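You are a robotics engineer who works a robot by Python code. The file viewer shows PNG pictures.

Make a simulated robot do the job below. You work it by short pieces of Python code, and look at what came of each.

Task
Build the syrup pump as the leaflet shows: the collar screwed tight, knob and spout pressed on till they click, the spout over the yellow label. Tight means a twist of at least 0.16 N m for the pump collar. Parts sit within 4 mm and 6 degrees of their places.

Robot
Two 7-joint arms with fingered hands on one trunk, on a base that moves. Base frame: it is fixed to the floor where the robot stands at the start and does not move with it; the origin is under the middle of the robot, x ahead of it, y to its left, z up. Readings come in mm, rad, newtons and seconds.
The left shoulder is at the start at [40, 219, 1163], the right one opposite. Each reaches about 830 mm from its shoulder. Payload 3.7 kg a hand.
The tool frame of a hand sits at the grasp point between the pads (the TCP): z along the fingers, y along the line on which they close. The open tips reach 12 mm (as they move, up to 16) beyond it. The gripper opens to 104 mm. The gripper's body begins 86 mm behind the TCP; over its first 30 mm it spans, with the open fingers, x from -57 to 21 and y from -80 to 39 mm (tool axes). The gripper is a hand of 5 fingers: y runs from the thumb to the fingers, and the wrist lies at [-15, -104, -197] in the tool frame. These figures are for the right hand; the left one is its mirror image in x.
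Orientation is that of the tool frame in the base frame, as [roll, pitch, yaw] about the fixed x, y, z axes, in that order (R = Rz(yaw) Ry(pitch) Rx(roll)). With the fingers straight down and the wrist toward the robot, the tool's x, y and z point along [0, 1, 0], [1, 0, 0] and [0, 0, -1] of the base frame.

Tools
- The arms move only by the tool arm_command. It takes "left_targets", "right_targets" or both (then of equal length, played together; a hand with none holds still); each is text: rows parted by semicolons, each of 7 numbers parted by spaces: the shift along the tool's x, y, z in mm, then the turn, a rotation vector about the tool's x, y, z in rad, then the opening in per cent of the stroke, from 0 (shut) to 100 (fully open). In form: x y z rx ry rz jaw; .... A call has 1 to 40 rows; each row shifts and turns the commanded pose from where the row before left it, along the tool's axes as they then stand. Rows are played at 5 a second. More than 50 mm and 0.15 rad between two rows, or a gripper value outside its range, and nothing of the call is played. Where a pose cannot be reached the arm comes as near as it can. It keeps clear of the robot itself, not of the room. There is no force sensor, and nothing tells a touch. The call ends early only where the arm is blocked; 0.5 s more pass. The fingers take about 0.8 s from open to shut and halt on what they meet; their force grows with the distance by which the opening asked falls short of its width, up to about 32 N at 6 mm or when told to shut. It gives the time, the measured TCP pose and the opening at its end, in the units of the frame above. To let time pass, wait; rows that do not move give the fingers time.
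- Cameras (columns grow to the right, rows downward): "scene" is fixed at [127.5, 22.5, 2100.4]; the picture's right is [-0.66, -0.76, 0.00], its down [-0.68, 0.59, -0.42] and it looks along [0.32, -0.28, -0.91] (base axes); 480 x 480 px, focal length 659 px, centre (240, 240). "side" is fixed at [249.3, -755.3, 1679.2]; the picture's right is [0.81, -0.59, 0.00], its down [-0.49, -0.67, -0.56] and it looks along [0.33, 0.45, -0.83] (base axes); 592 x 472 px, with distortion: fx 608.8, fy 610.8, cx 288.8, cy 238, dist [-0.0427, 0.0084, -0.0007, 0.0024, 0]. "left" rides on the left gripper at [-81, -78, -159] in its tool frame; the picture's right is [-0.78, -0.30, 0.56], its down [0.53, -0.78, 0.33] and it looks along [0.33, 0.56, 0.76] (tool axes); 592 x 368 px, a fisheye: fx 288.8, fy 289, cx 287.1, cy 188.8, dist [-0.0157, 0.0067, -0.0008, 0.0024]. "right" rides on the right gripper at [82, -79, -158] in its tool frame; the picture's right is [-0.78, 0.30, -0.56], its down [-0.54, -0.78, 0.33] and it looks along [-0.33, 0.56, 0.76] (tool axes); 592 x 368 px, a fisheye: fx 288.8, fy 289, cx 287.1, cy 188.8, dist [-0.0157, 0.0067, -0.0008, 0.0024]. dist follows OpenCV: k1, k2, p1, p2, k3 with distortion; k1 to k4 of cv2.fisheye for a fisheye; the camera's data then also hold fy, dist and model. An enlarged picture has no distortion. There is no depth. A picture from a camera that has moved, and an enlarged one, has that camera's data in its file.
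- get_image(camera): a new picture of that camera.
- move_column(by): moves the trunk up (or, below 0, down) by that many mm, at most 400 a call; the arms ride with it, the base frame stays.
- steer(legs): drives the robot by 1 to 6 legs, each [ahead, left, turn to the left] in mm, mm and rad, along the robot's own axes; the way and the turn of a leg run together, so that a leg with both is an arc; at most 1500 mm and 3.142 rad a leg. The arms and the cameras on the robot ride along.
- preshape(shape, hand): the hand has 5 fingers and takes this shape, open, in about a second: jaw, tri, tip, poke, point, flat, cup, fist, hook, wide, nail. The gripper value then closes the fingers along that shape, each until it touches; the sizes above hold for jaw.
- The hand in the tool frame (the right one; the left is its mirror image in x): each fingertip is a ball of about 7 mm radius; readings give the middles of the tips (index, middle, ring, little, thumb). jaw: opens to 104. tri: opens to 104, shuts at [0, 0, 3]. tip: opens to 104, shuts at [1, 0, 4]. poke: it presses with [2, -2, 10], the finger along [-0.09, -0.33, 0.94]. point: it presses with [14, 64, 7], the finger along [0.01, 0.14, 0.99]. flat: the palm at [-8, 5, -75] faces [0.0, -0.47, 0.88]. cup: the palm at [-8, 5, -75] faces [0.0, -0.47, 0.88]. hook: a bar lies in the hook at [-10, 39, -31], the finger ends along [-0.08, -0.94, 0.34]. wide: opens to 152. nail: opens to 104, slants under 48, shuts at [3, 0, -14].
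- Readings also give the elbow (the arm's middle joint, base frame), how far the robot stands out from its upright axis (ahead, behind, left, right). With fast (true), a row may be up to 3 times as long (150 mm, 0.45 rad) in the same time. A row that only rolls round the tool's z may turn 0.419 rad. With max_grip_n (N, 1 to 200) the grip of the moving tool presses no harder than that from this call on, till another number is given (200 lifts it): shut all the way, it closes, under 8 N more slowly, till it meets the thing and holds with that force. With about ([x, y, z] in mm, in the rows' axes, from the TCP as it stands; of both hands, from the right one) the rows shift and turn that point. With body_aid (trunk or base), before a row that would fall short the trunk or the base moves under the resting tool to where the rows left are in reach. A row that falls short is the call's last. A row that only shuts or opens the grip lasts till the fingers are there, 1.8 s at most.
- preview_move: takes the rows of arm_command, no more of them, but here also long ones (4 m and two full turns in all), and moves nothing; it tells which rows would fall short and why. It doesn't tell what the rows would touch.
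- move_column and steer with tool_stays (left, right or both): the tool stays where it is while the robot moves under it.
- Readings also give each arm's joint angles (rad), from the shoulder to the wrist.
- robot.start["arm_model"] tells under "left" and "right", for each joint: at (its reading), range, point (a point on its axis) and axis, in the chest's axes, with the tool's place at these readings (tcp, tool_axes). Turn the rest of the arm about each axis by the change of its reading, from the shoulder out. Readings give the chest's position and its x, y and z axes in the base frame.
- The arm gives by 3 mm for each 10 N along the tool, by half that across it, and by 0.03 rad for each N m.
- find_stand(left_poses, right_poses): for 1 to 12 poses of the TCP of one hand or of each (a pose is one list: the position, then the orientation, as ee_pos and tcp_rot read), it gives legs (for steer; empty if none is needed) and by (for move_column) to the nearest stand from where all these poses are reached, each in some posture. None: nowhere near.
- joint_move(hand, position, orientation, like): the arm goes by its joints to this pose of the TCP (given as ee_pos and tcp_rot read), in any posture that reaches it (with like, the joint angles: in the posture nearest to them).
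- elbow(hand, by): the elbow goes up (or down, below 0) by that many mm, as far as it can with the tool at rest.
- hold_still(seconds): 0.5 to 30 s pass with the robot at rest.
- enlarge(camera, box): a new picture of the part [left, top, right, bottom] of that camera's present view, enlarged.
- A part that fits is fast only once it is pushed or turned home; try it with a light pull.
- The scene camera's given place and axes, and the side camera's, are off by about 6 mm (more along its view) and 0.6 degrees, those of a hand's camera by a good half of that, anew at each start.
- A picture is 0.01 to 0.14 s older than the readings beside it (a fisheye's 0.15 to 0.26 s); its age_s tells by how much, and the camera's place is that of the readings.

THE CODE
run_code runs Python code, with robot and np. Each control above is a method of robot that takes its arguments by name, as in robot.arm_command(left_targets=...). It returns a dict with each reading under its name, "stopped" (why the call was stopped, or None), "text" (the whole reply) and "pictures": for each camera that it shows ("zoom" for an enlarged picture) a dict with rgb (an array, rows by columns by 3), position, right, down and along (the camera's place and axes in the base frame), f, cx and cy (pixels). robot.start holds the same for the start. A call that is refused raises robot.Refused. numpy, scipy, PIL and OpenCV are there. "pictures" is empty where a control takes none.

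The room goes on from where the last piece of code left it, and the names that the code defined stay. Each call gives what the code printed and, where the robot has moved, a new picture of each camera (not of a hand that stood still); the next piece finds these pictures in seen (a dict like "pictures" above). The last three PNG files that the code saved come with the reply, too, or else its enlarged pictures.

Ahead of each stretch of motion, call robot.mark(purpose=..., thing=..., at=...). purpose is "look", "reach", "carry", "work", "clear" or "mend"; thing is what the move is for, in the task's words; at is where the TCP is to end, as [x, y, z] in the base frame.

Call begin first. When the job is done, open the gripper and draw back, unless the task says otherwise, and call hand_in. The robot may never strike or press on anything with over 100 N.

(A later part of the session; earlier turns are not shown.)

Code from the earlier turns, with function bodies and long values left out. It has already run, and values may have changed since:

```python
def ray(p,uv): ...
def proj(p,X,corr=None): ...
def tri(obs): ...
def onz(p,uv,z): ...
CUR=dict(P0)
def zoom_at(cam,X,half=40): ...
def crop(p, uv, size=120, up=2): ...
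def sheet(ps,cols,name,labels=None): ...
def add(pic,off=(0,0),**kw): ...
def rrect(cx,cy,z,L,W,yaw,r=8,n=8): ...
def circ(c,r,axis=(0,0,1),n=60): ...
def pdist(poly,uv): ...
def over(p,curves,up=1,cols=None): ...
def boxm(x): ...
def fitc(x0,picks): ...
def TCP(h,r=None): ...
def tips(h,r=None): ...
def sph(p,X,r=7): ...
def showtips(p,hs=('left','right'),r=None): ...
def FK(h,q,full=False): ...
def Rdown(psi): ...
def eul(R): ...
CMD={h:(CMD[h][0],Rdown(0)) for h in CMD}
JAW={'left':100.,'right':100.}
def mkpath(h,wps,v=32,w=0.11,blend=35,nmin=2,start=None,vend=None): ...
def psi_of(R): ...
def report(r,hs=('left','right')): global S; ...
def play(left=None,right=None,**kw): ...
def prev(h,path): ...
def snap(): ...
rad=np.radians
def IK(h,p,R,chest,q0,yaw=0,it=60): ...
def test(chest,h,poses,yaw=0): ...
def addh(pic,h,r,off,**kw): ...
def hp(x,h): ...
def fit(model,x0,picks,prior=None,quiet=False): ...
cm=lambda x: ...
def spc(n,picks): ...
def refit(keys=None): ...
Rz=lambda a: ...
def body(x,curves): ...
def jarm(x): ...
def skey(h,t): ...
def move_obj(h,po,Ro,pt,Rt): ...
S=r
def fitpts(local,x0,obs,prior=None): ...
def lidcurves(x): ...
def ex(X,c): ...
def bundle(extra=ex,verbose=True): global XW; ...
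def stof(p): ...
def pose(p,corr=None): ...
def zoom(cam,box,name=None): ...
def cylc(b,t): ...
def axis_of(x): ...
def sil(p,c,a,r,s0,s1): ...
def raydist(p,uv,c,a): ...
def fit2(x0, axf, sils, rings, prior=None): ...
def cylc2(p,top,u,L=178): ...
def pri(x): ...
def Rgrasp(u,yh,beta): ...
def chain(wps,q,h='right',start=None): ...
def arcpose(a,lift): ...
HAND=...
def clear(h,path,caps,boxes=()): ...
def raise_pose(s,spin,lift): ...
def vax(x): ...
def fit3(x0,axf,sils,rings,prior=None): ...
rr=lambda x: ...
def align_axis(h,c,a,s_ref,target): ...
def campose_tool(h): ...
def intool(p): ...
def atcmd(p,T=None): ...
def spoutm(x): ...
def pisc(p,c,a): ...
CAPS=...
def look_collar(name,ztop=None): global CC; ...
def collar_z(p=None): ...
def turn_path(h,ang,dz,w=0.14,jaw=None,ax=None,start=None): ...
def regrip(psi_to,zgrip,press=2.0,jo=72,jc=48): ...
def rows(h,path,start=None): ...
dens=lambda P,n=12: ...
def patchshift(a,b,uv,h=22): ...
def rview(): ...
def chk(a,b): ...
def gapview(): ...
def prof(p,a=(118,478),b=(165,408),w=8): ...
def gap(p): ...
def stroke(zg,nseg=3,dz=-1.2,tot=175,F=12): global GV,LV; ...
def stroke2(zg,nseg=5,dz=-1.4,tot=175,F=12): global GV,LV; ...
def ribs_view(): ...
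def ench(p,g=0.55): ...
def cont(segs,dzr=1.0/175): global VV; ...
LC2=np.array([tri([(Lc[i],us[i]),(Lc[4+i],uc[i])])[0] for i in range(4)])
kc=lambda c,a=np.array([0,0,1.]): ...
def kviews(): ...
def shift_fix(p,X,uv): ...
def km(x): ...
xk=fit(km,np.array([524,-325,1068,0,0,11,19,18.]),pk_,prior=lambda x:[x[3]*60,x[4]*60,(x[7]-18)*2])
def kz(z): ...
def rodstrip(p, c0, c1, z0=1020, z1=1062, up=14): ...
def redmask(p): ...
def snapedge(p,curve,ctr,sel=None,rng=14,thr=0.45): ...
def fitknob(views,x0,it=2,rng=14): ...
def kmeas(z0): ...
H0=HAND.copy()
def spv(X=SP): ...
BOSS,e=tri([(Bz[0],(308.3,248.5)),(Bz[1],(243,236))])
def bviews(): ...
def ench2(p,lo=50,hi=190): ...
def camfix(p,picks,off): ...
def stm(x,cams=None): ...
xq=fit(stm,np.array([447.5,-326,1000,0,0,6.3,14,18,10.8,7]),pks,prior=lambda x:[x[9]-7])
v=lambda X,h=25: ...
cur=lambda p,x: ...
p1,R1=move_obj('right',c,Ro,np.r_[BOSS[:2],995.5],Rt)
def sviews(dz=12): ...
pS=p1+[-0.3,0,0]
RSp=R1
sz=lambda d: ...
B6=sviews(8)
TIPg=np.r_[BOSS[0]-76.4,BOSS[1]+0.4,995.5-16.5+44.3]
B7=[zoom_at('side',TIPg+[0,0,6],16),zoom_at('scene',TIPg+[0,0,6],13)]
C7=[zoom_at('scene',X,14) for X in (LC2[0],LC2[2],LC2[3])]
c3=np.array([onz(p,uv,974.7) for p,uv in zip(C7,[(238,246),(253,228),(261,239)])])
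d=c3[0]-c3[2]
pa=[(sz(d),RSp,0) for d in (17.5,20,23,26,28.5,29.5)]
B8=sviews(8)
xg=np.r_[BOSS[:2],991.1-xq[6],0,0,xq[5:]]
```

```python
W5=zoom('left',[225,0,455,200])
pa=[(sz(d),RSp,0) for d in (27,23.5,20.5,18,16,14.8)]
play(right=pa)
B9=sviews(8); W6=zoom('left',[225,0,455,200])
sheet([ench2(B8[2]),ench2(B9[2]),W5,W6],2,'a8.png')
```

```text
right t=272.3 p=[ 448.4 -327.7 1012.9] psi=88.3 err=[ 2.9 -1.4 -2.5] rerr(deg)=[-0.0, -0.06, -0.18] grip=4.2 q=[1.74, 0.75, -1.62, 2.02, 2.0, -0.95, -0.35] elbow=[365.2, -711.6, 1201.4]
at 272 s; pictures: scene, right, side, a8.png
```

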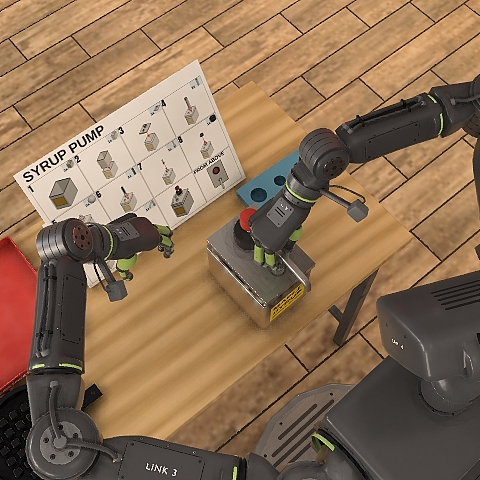

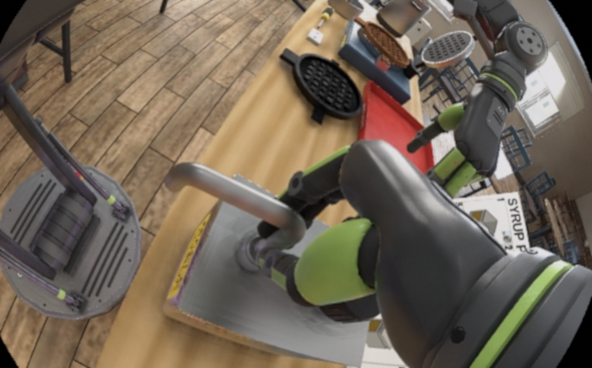

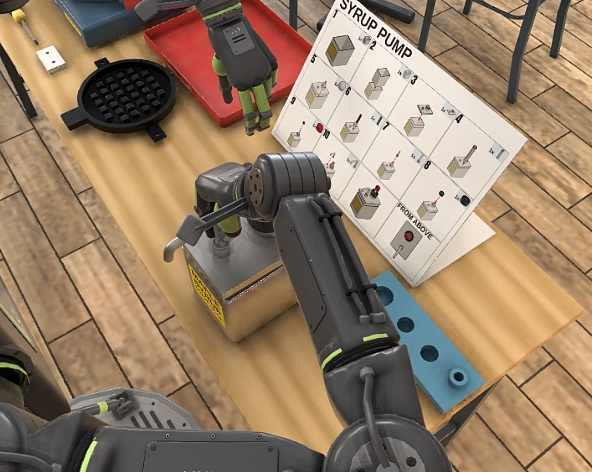

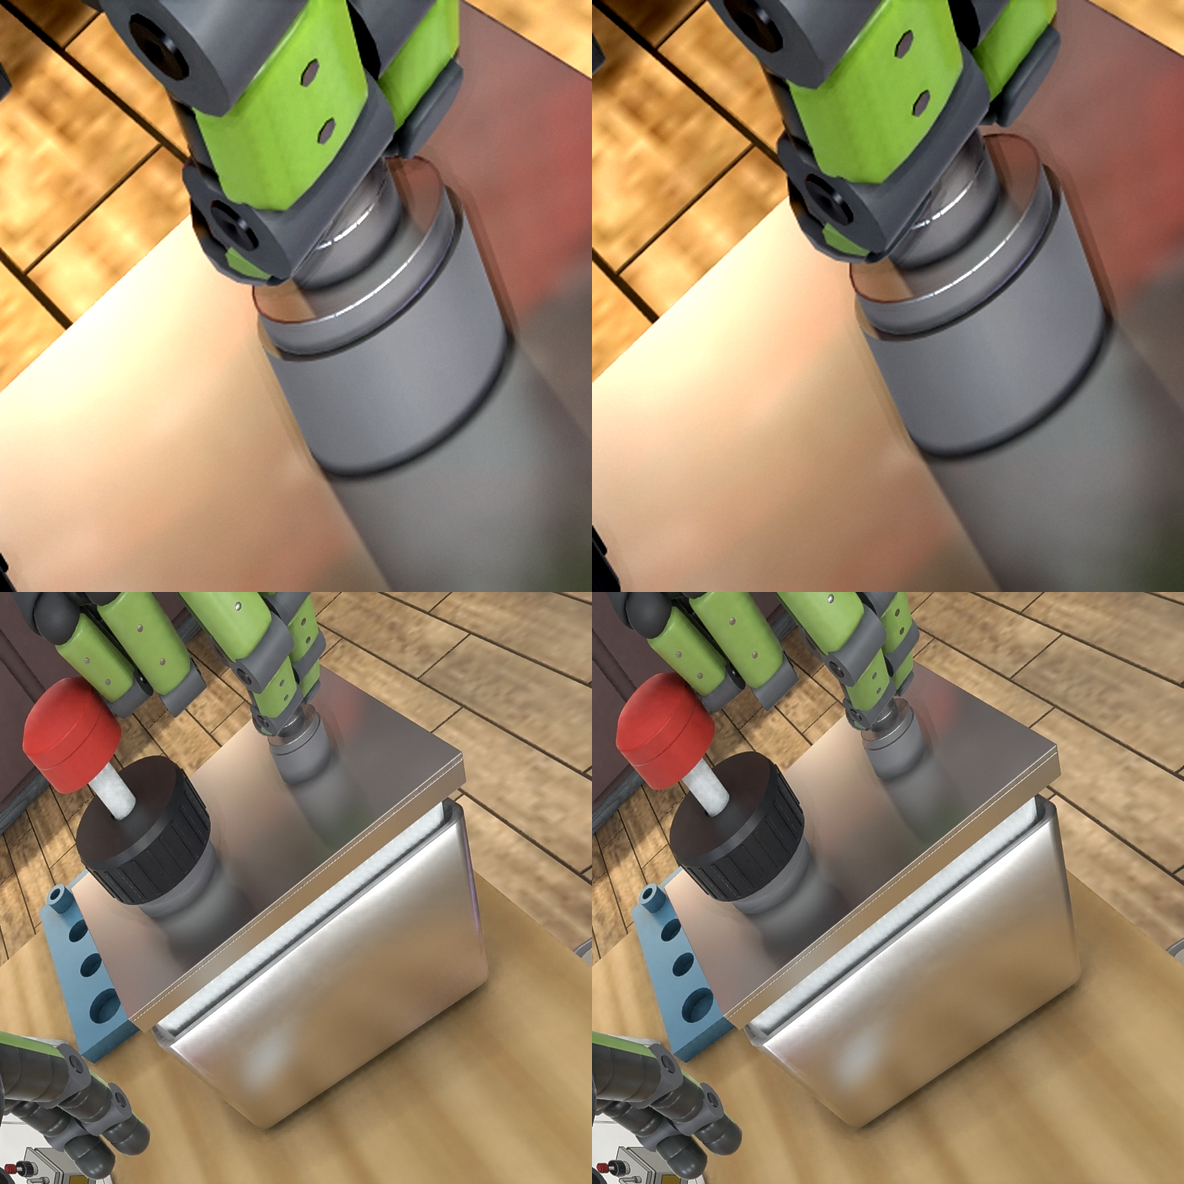

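```python
play(right=[(sz(d),RSp,0) for d in (16.5,19,21)])
pe=np.array([455.,-480,1090]); Re=Rdown(rad(75))
robot.mark(purpose='clear',thing='spout',at=pe.tolist())
p0=sz(20)+[0.5,0,0]; pa1=[(p0,RSp,18),(p0,RSp,40)]
JAW['right']=40
pa2=mkpath('right',[(p0+[0,0,95],RSp,42),(pe,Re,60)],v=28,blend=22,start=(p0,RSp)); JAW['right']=0
CAPS['spout']=(np.r_[BOSS[:2],995],np.r_[BOSS[:2],1040],7.5); CAPS['spout2']=(np.r_[BOSS[0]-10,BOSS[1],1047],np.r_[BOSS[0]-70,BOSS[1],1042],9)
HAND[:3,1]=[27,27,-27]; print(clear('right',pa2,CAPS)); HAND[:]=H0
print(prev('right',pa1+pa2)); print(np.array([p[0] for p in pa2]).round(0).tolist())
```

```text
right t=273.2 p=[ 446.4 -328.5 1011.3] psi=88.3 err=[ 0.9 -2.2  2.1] rerr(deg)=[0.34, -0.12, -0.21] grip=5.2 q=[1.73, 0.76, -1.62, 2.02, 1.99, -0.94, -0.35] elbow=[364.4, -713.5, 1204.1]
{'spout': (np.float64(10.3), 1, 1), 'spout2': (np.float64(8.7), 1, 0), 'cyl': (np.float64(40.0), 0, 17), 'rod': (np.float64(17.9), 0, 17), 'col': (np.float64(33.7), 0, 17), 'knob': (np.float64(3.1), 0, 17), 'pump': (np.float64(32.1), 0, 2), 'leaf': (np.float64(305.6), 0, 17)}
every row is in reach
right fingertips at the last pose, as now bent (base frame): [[448.0, -471.0, 1087.0], [465.0, -473.0, 1087.0], [478.0, -491.0, 1155.0], [490.0, -495.0, 1161.0], [452.0, -489.0, 1088.0]]
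[[446.0, -326.0, 1020.0], [446.0, -326.0, 1044.0], [446.0, -326.0, 1071.0], [446.0, -329.0, 1096.0], [447.0, -348.0, 1103.0], [449.0, -375.0, 1100.0], [450.0, -403.0, 1098.0], [452.0, -430.0, 1095.0], [454.0, -458.0, 1092.0], [455.0, -474.0, 1091.0], [455.0, -480.0, 1090.0]]
at 273 s; pictures: scene, side
```

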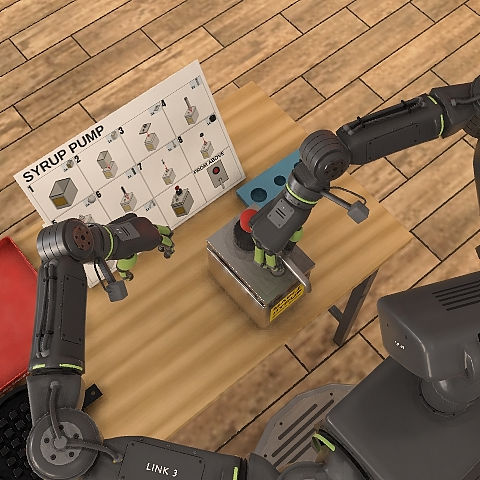

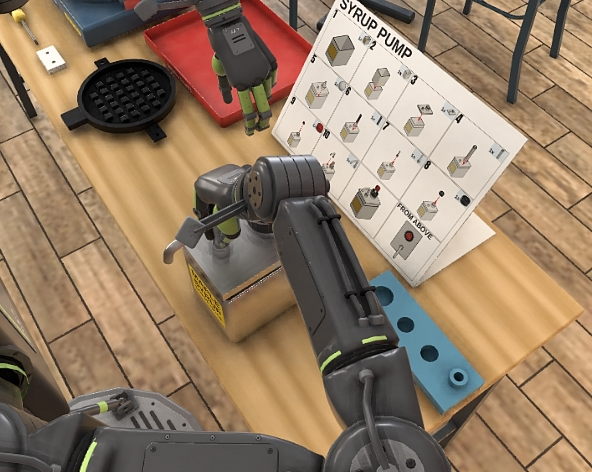

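```python
snap()
HX=np.array([495,-321.8,0.032])
def hous(x,z=943.8): return rrect(x[0],x[1],z,172.6,122.3,x[2],7.4)
def hd(x): return [dens(hous(x),4),dens(hous(x,809.1),4)]
cor={'FL':(581,-259),'FR':(582,-380),'NR':(410,-385),'NL':(408,-263)}
HV={}
for k in ('FL','NL','NR'): HV['c'+k]=zoom_at('scene',np.r_[cor[k],955],16)
for k in ('NL','NR'): HV['s'+k]=zoom_at('side',np.r_[cor[k],955],20)
for k in ('FL','NL'): HV['l'+k]=zoom_at('left',np.r_[cor[k],955],26)
ks=list(HV); print(ks)
sheet([over(HV[k],hd(HX)[:1]) for k in ks[:5]],3,'a8.png'); sheet([over(HV[k],hd(HX)[:1]) for k in ks[5:]],2,'a9.png')
```

```text
['cFL', 'cNL', 'cNR', 'sNL', 'sNR', 'lFL', 'lNL']
at 273 s; pictures: a8.png, a9.png
```

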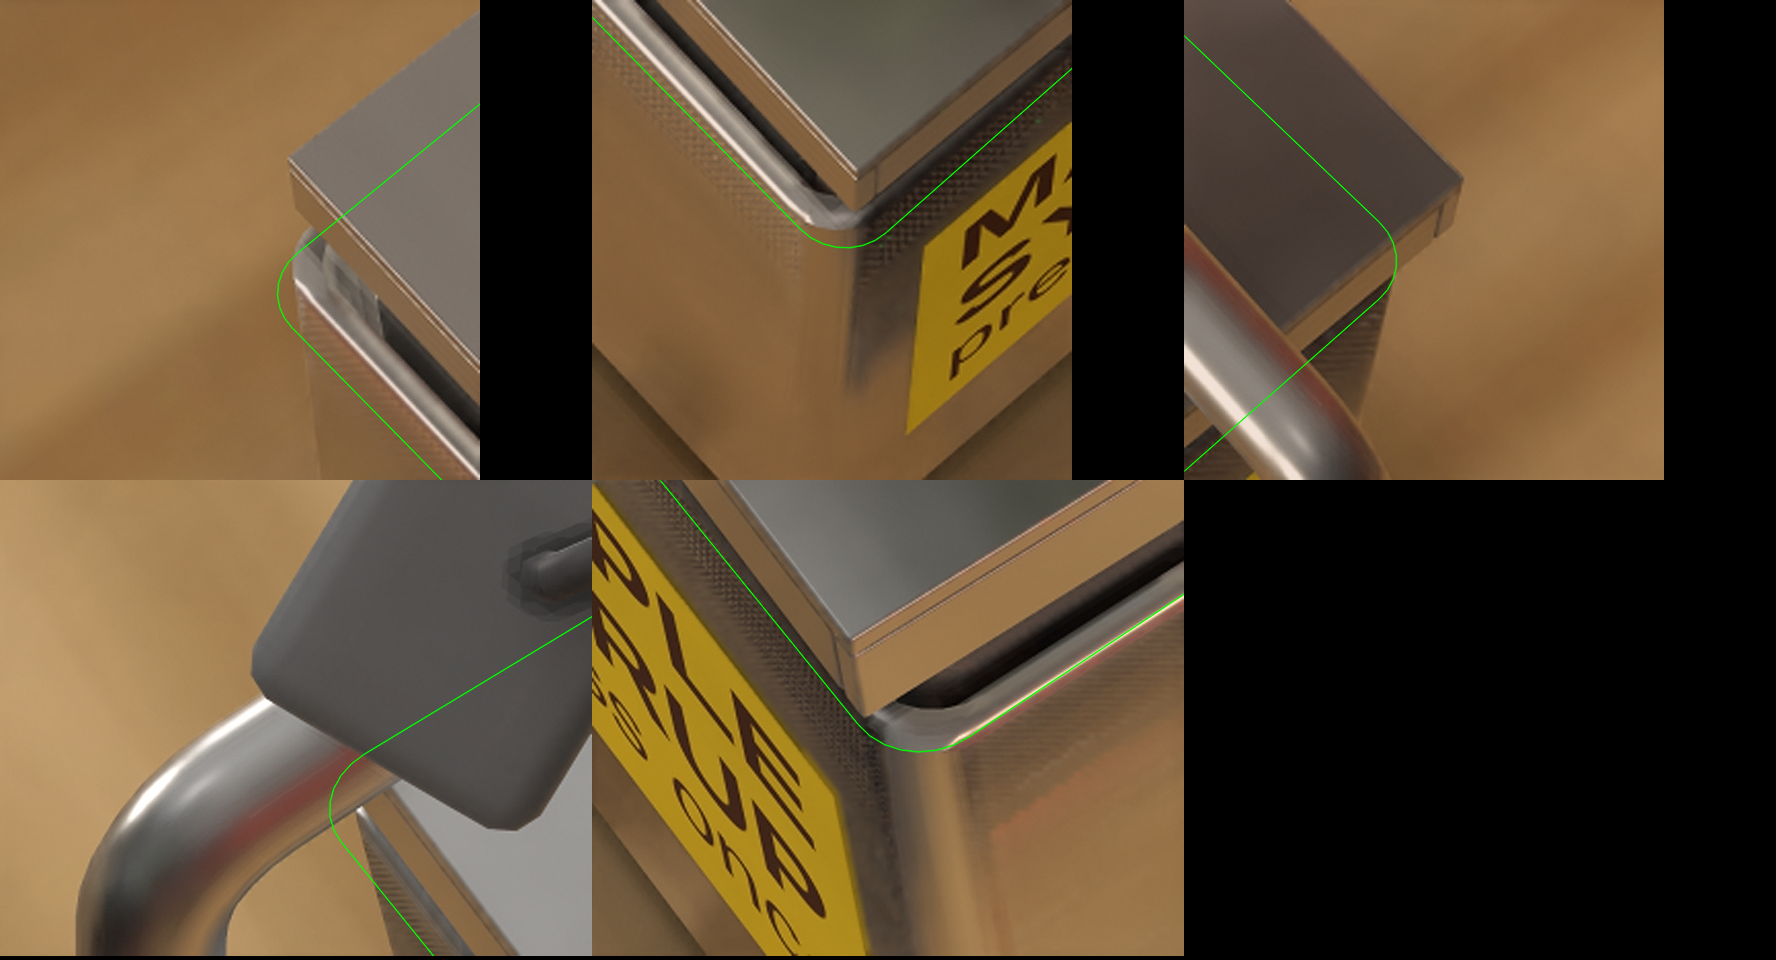

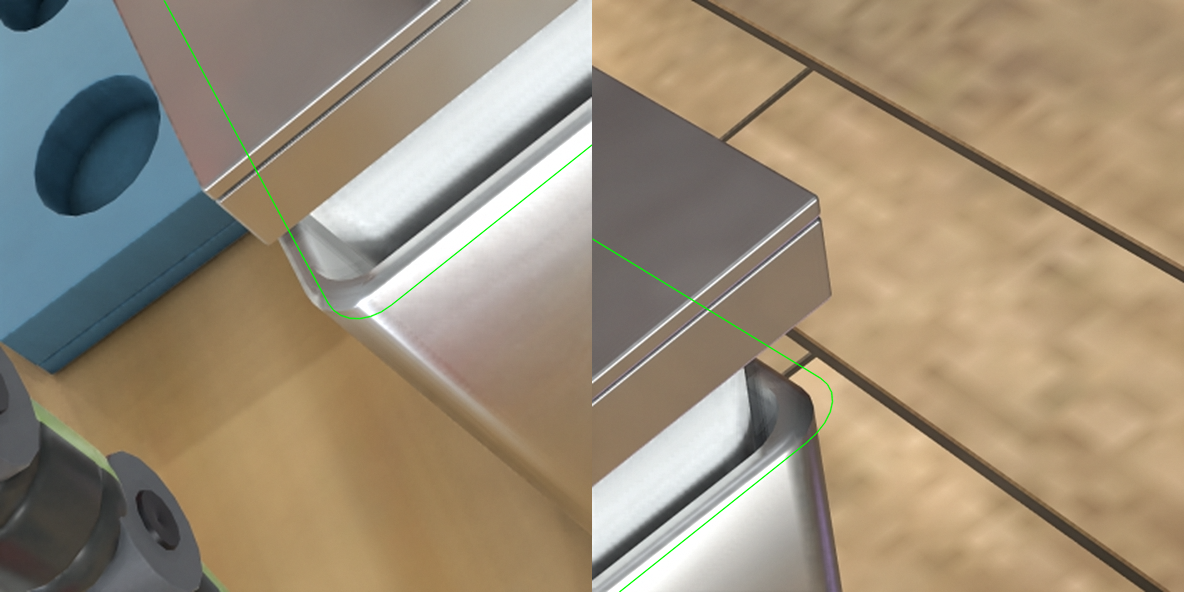

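```python
z0=np.zeros(2)
hm=lambda x:[dens(rrect(x[0],x[1],x[5],x[3],x[4],x[2],7.4),3)]
pk_=[(HV['cFL'],0,[(294,262),(297,288),(400,402),(470,474)],z0),(HV['cNL'],0,[(620,22),(720,128),(800,213),(830,229),(865,225)],np.array([592,0])),
(HV['sNR'],0,[(920,752),(960,744),(1100,652),(1180,600),(880,738)],np.array([592,480])),(HV['lFL'],0,[(305,290),(322,308),(283,240)],z0),(HV['lNL'],0,[(813,398),(795,380)],np.array([592,0])),(HV['sNL'],0,[(357,812)],np.array([0,480]))]
xh=fit(hm,np.array([496,-323.5,0.015,172.6,121,943.8]),pk_,prior=lambda x:[(x[3]-172.6)*1,(x[4]-122.3)*.5,(x[5]-943.8)*2])
LL={'FL':(85.3,60.4,0),'FR':(85.3,-60.4,0),'NR':(-85.3,-60.4,0),'NL':(-85.3,60.4,0)}
obs=[(HV['cFL'],'FL',(288,158),z0,1),(HV['cNL'],'NL',(266,176),z0,1),(HV['cNR'],'NR',(279,179),z0,1),(HV['sNR'],'NR',(260,159),z0,1),(HV['lFL'],'FL',(205,189),z0,.4),(HV['lNL'],'NL',(226,198),z0,.4)]
xl2=fitpts(LL,np.array([494.4,-325,974.7,0,0,-.01]),obs)
print('lid-housing',xl2[:2]-xh[:2],np.degrees(xl2[5]-xh[2]))
sheet([over(HV[k],hm(xh)) for k in ('cFL','cNL','sNR','lFL','lNL','sNL')],3,'a8.png')
```

```text
fit [496.073, -323.61, 0.018, 172.569, 120.719, 943.627] res [-2.7 -1.   1.   0.2 -1.1 -0.1  1.1  0.9 -1.4  1.3  1.8 -0.7 -1.  -0.9  2.2  2.4 -1.1  1.6  0.6 -3.2 -0.  -0.8 -0.3]
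fit [492.871, -325.408, 975.12, -0.006, -0.008, 0.004] [-0.6  1.1 -0.1 -1.7 -0.3 -1.2 -1.9  0.7 -0.5 -2.  -0.   1.4]
lid-housing [-3.2 -1.8] -0.7971352390967616
at 273 s; pictures: a8.png
```

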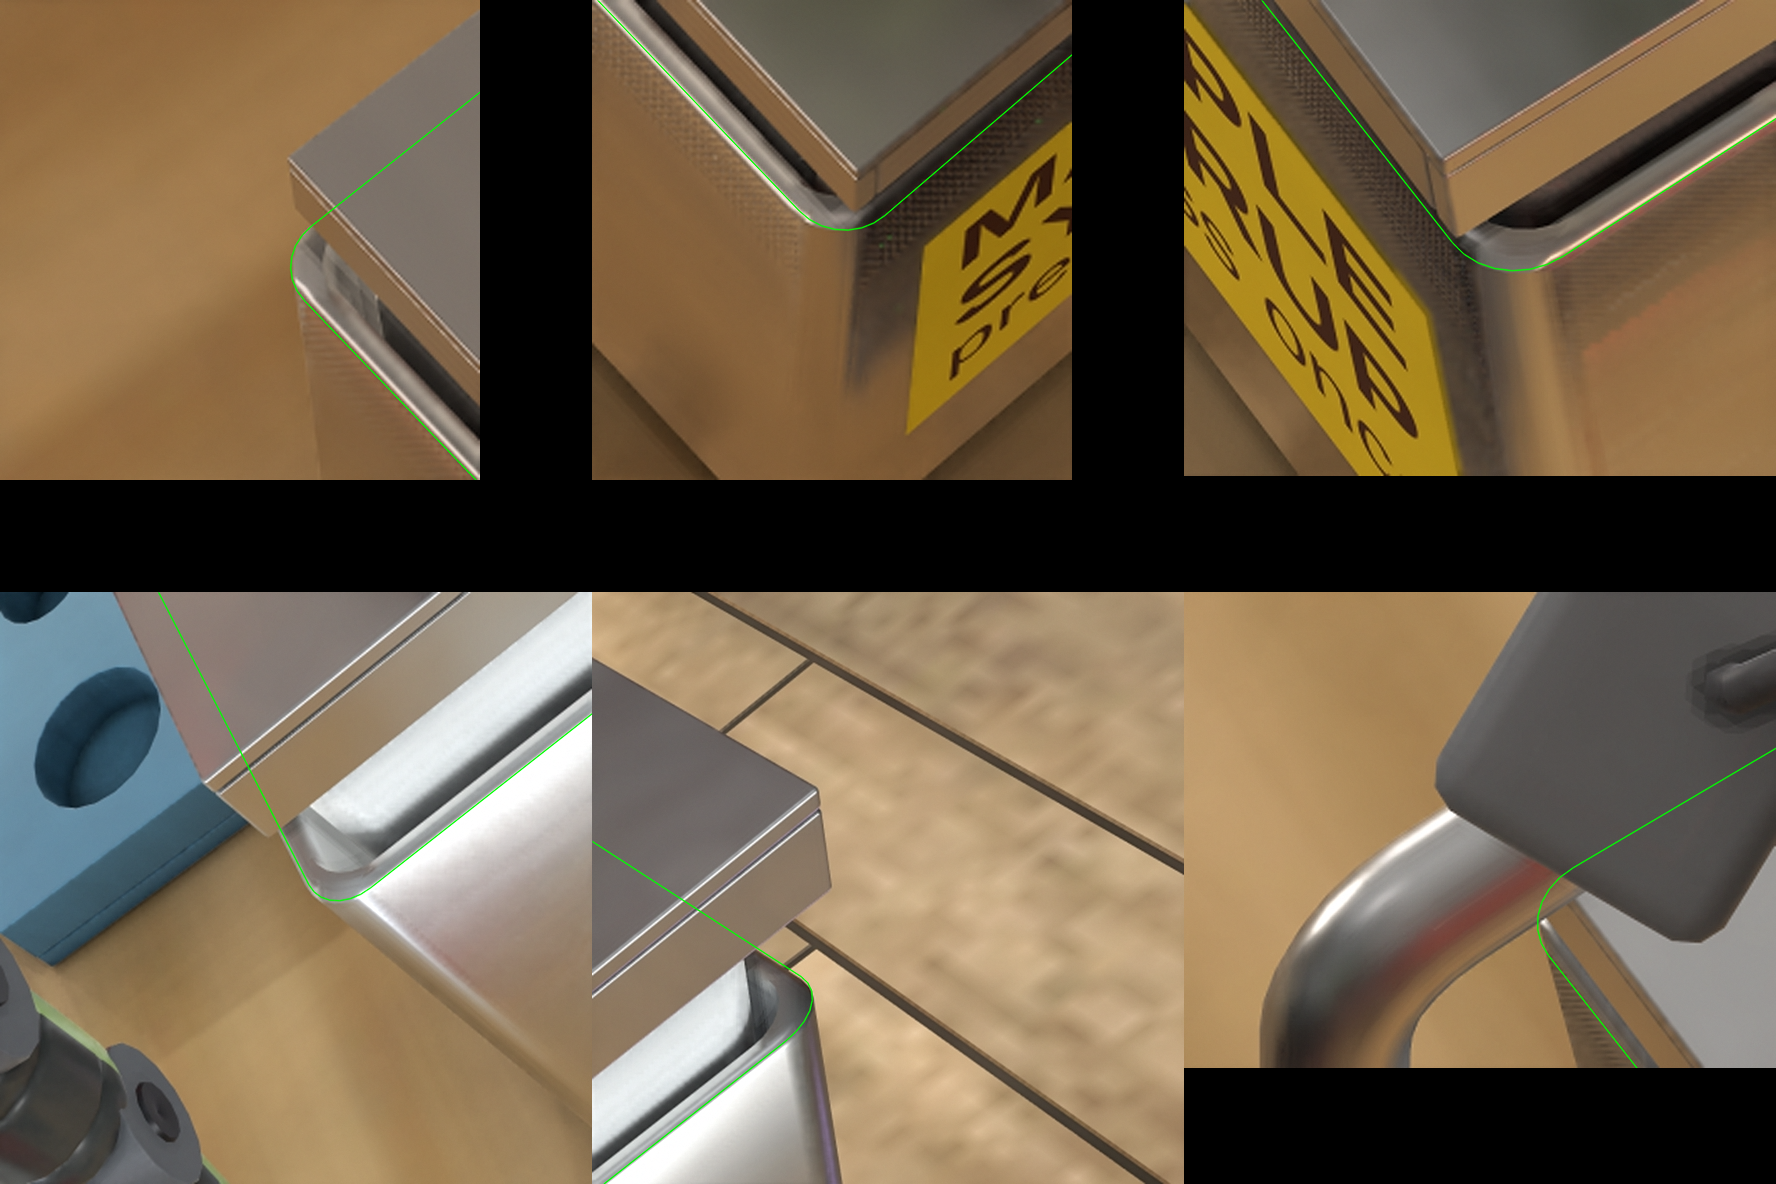

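```python
robot.mark(purpose='work',thing='lid',at=(sz(20)+[3,2,0]).round(0).tolist())
pa=[(sz(18.5)+[.5,.3,0],RSp,0),(sz(17)+[1.8,1.1,0],RSp,0),(sz(17)+[3,1.9,0],RSp,0),(sz(18.5)+[3.2,2,0],RSp,0),(sz(20.5)+[3.2,2,0],RSp,0)]
play(right=pa)
def hviews():
    H={}
    for k in ('FL','NL','NR'): H['c'+k]=zoom_at('scene',np.r_[cor[k],955],16)
    for k in ('NL','NR'): H['s'+k]=zoom_at('side',np.r_[cor[k],955],20)
    for k in ('FL','NL'): H['l'+k]=zoom_at('left',np.r_[cor[k],955],26)
    return H
HV2=hviews()
sheet([over(HV2[k],hm(xh)) for k in ('cFL','cNL','cNR','sNR','lFL','lNL')],3,'a8.png')
```

```text
right t=274.3 p=[ 449.3 -325.6 1010.5] psi=88.5 err=[ 0.6 -1.3  0.8] rerr(deg)=[0.17, 0.05, 0.04] grip=5.0 q=[1.72, 0.74, -1.62, 2.0, 2.0, -0.95, -0.35] elbow=[369.9, -713.4, 1197.5]
at 274 s; pictures: scene, side, a8.png
```

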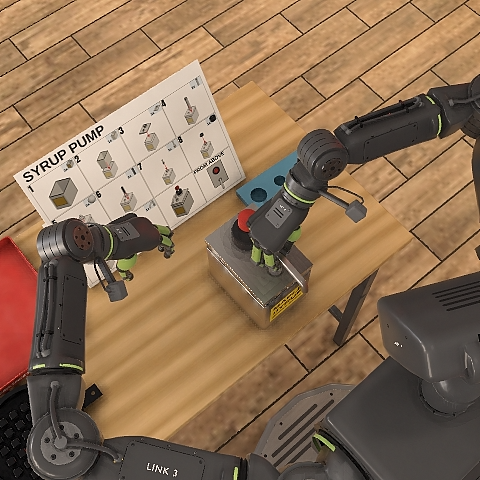

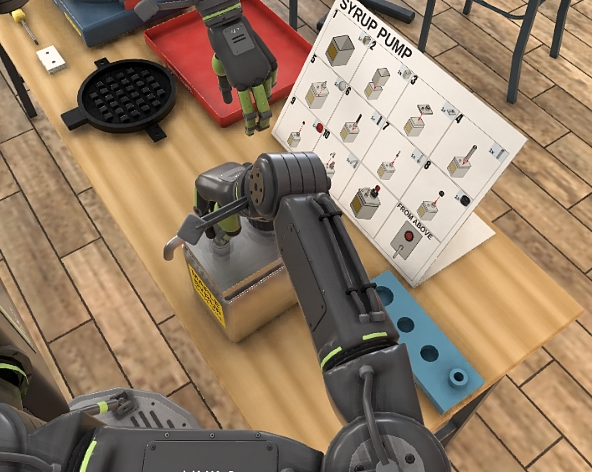

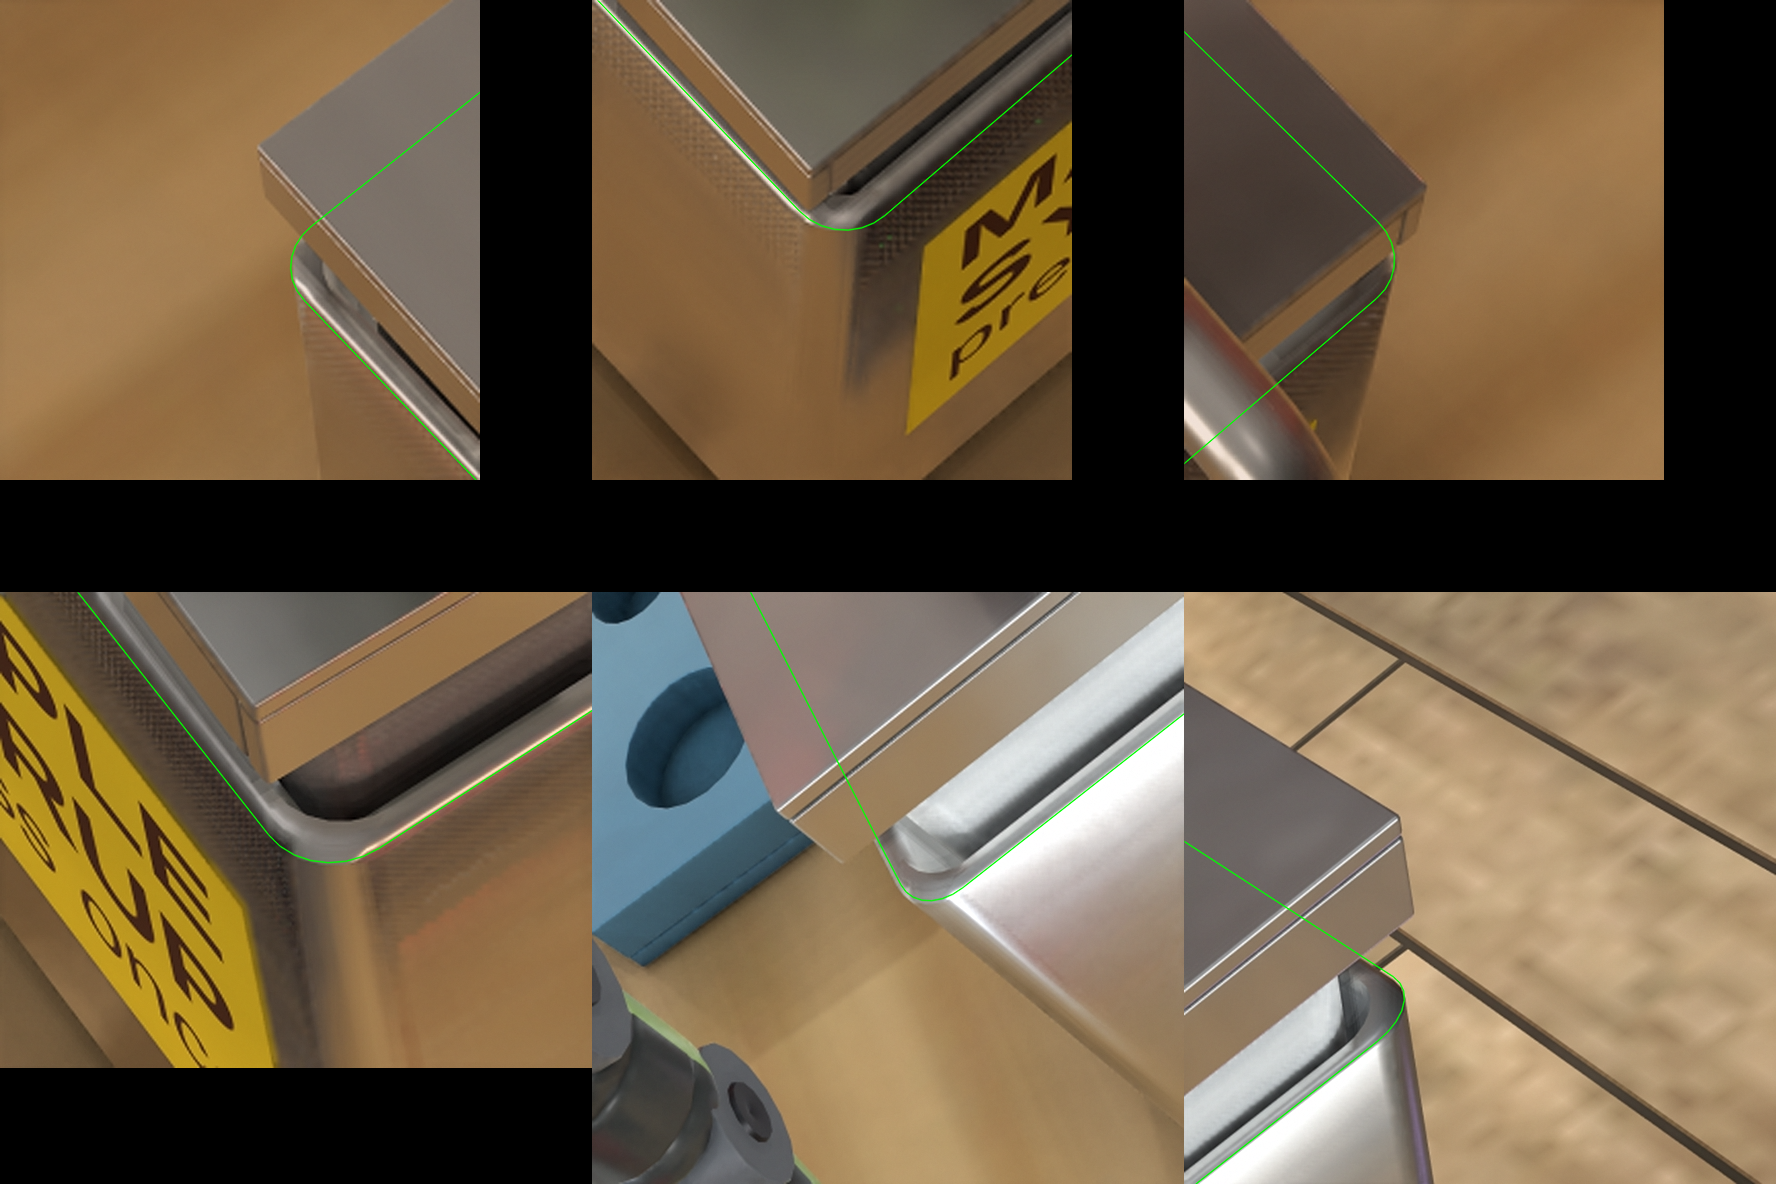

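```python
obs=[(HV2['cFL'],'FL',(258,148),z0,1),(HV2['cNL'],'NL',(219,172),z0,1),(HV2['cNR'],'NR',(242,186),z0,1),(HV2['sNR'],'NR',(256,115),z0,1),(HV2['lFL'],'FL',(185,217),z0,.4),(HV2['lNL'],'NL',(214,225),z0,.4)]
xl3=fitpts(LL,np.array([496,-323,974.7,0,0,-.01]),obs)
print('lid-housing',xl3[:2]-xh[:2],np.degrees(xl3[5]-xh[2]))
```

```text
fit [495.926, -322.469, 974.804, 0.006, 0.002, -0.009] [-1.   0.1  0.2 -3.4 -0.2 -0.5 -1.   0.4  0.6 -0.9  0.6  2.2]
lid-housing [-0.1  1.1] -1.5594149221090317
at 274 s; pictures: none, as the robot has not moved
```

```python
robot.mark(purpose='clear',thing='spout',at=pe.tolist())
p0=CMD['right'][0]+[0,-0.5,0]; pa1=[(p0,RSp,16),(p0,RSp,40)]
JAW['right']=40
pa2=mkpath('right',[(p0+[-1,0,95],RSp,42),(pe,Re,70)],v=28,blend=22,start=(p0,RSp)); JAW['right']=0
play(right=pa1+pa2,max_grip_n=200)
snap()
F=[zoom_at('scene',[480,-323,960],72),zoom('right',[130,0,400,200]),zoom('left',[225,0,465,200]),zoom_at('side',[480,-323,960],100)]
sheet(F,2,'a8.png')
```

```text
right t=279.2 p=[ 455.  -480.6 1091.6] psi=75.2 err=[ 0.  -0.6  1.6] rerr(deg)=[0.19, 0.13, 0.18] grip=72.5 q=[1.88, 1.19, -1.5, 2.06, 2.1, -1.23, -0.4] elbow=[255.0, -798.8, 1209.3]
at 279 s; pictures: scene, right, side, a8.png
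```

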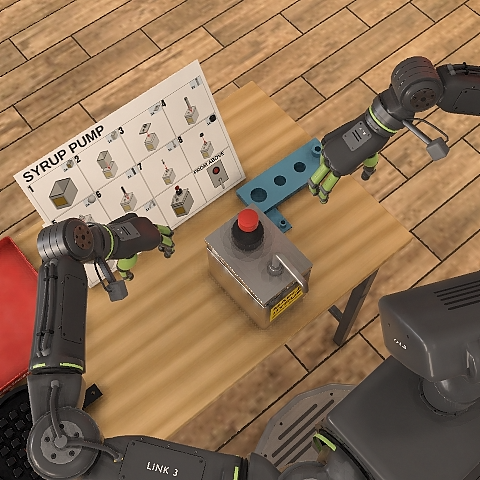

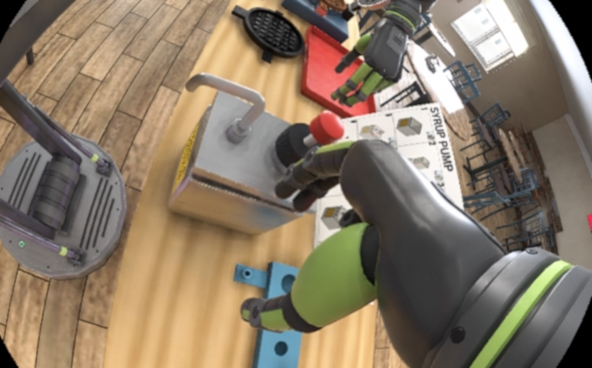

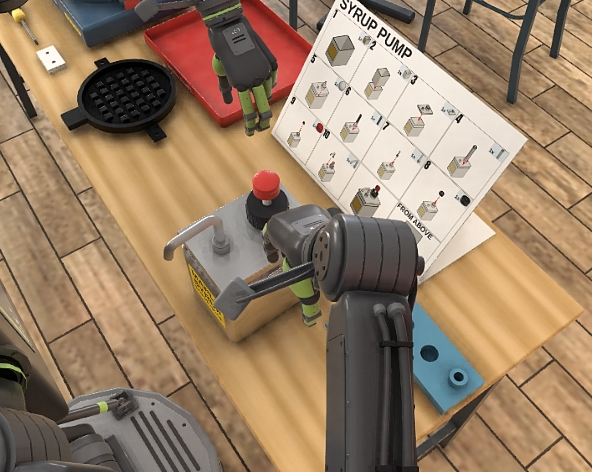

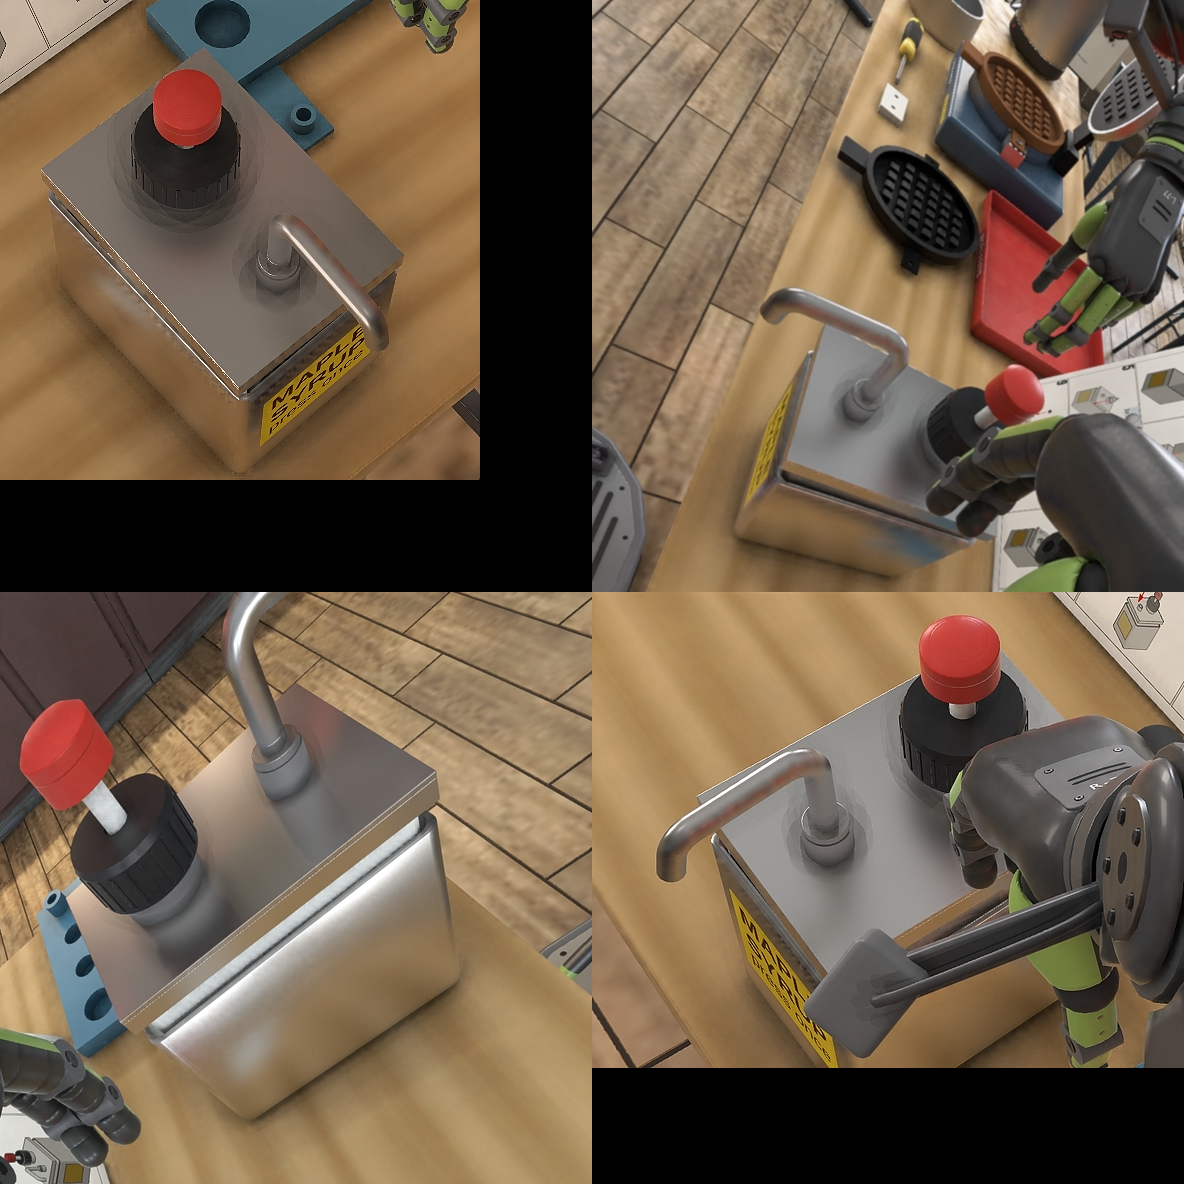

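```python
Bg=np.array([447.6,-322.2,991]); Tg=Bg+[-76.4,0.5,29.5]
G=[zoom_at('side',Tg+[0,0,6],16),zoom_at('scene',Tg+[0,0,6],13),zoom_at('side',Bg+[0,0,4],17),zoom_at('scene',Bg+[0,0,4],13),zoom('left',[326,0,366,34])]
sheet([over(p,[circ(Tg,6.6)]) for p in G[:2]]+[over(p,[circ(Bg+[0,0,4],10.9)]) for p in G[2:]],3,'a8.png')
Kf=kviews(); xf=fitknob(Kf[1:],np.r_[525.3,-322.7,1048,0,0,xk[5:]])
HV3=hviews(); sheet([over(HV3[k],hm(xh)) for k in ('cFL','cNL','cNR','sNL','lFL','lNL')],3,'a9.png')
sheet([robot.start['pictures']['scene'],CUR['scene'],robot.start['pictures']['side'],CUR['side']],2,'b9.png')
```

```text
knob [525.393, -323.315, 1047.865, 0.013, -0.015] [('scene', 0, 25), ('scene', 2, 26), ('left', 0, 25), ('side', 0, 21), ('side', 2, 10)]
at 279 s; pictures: a8.png, a9.png, b9.png
```

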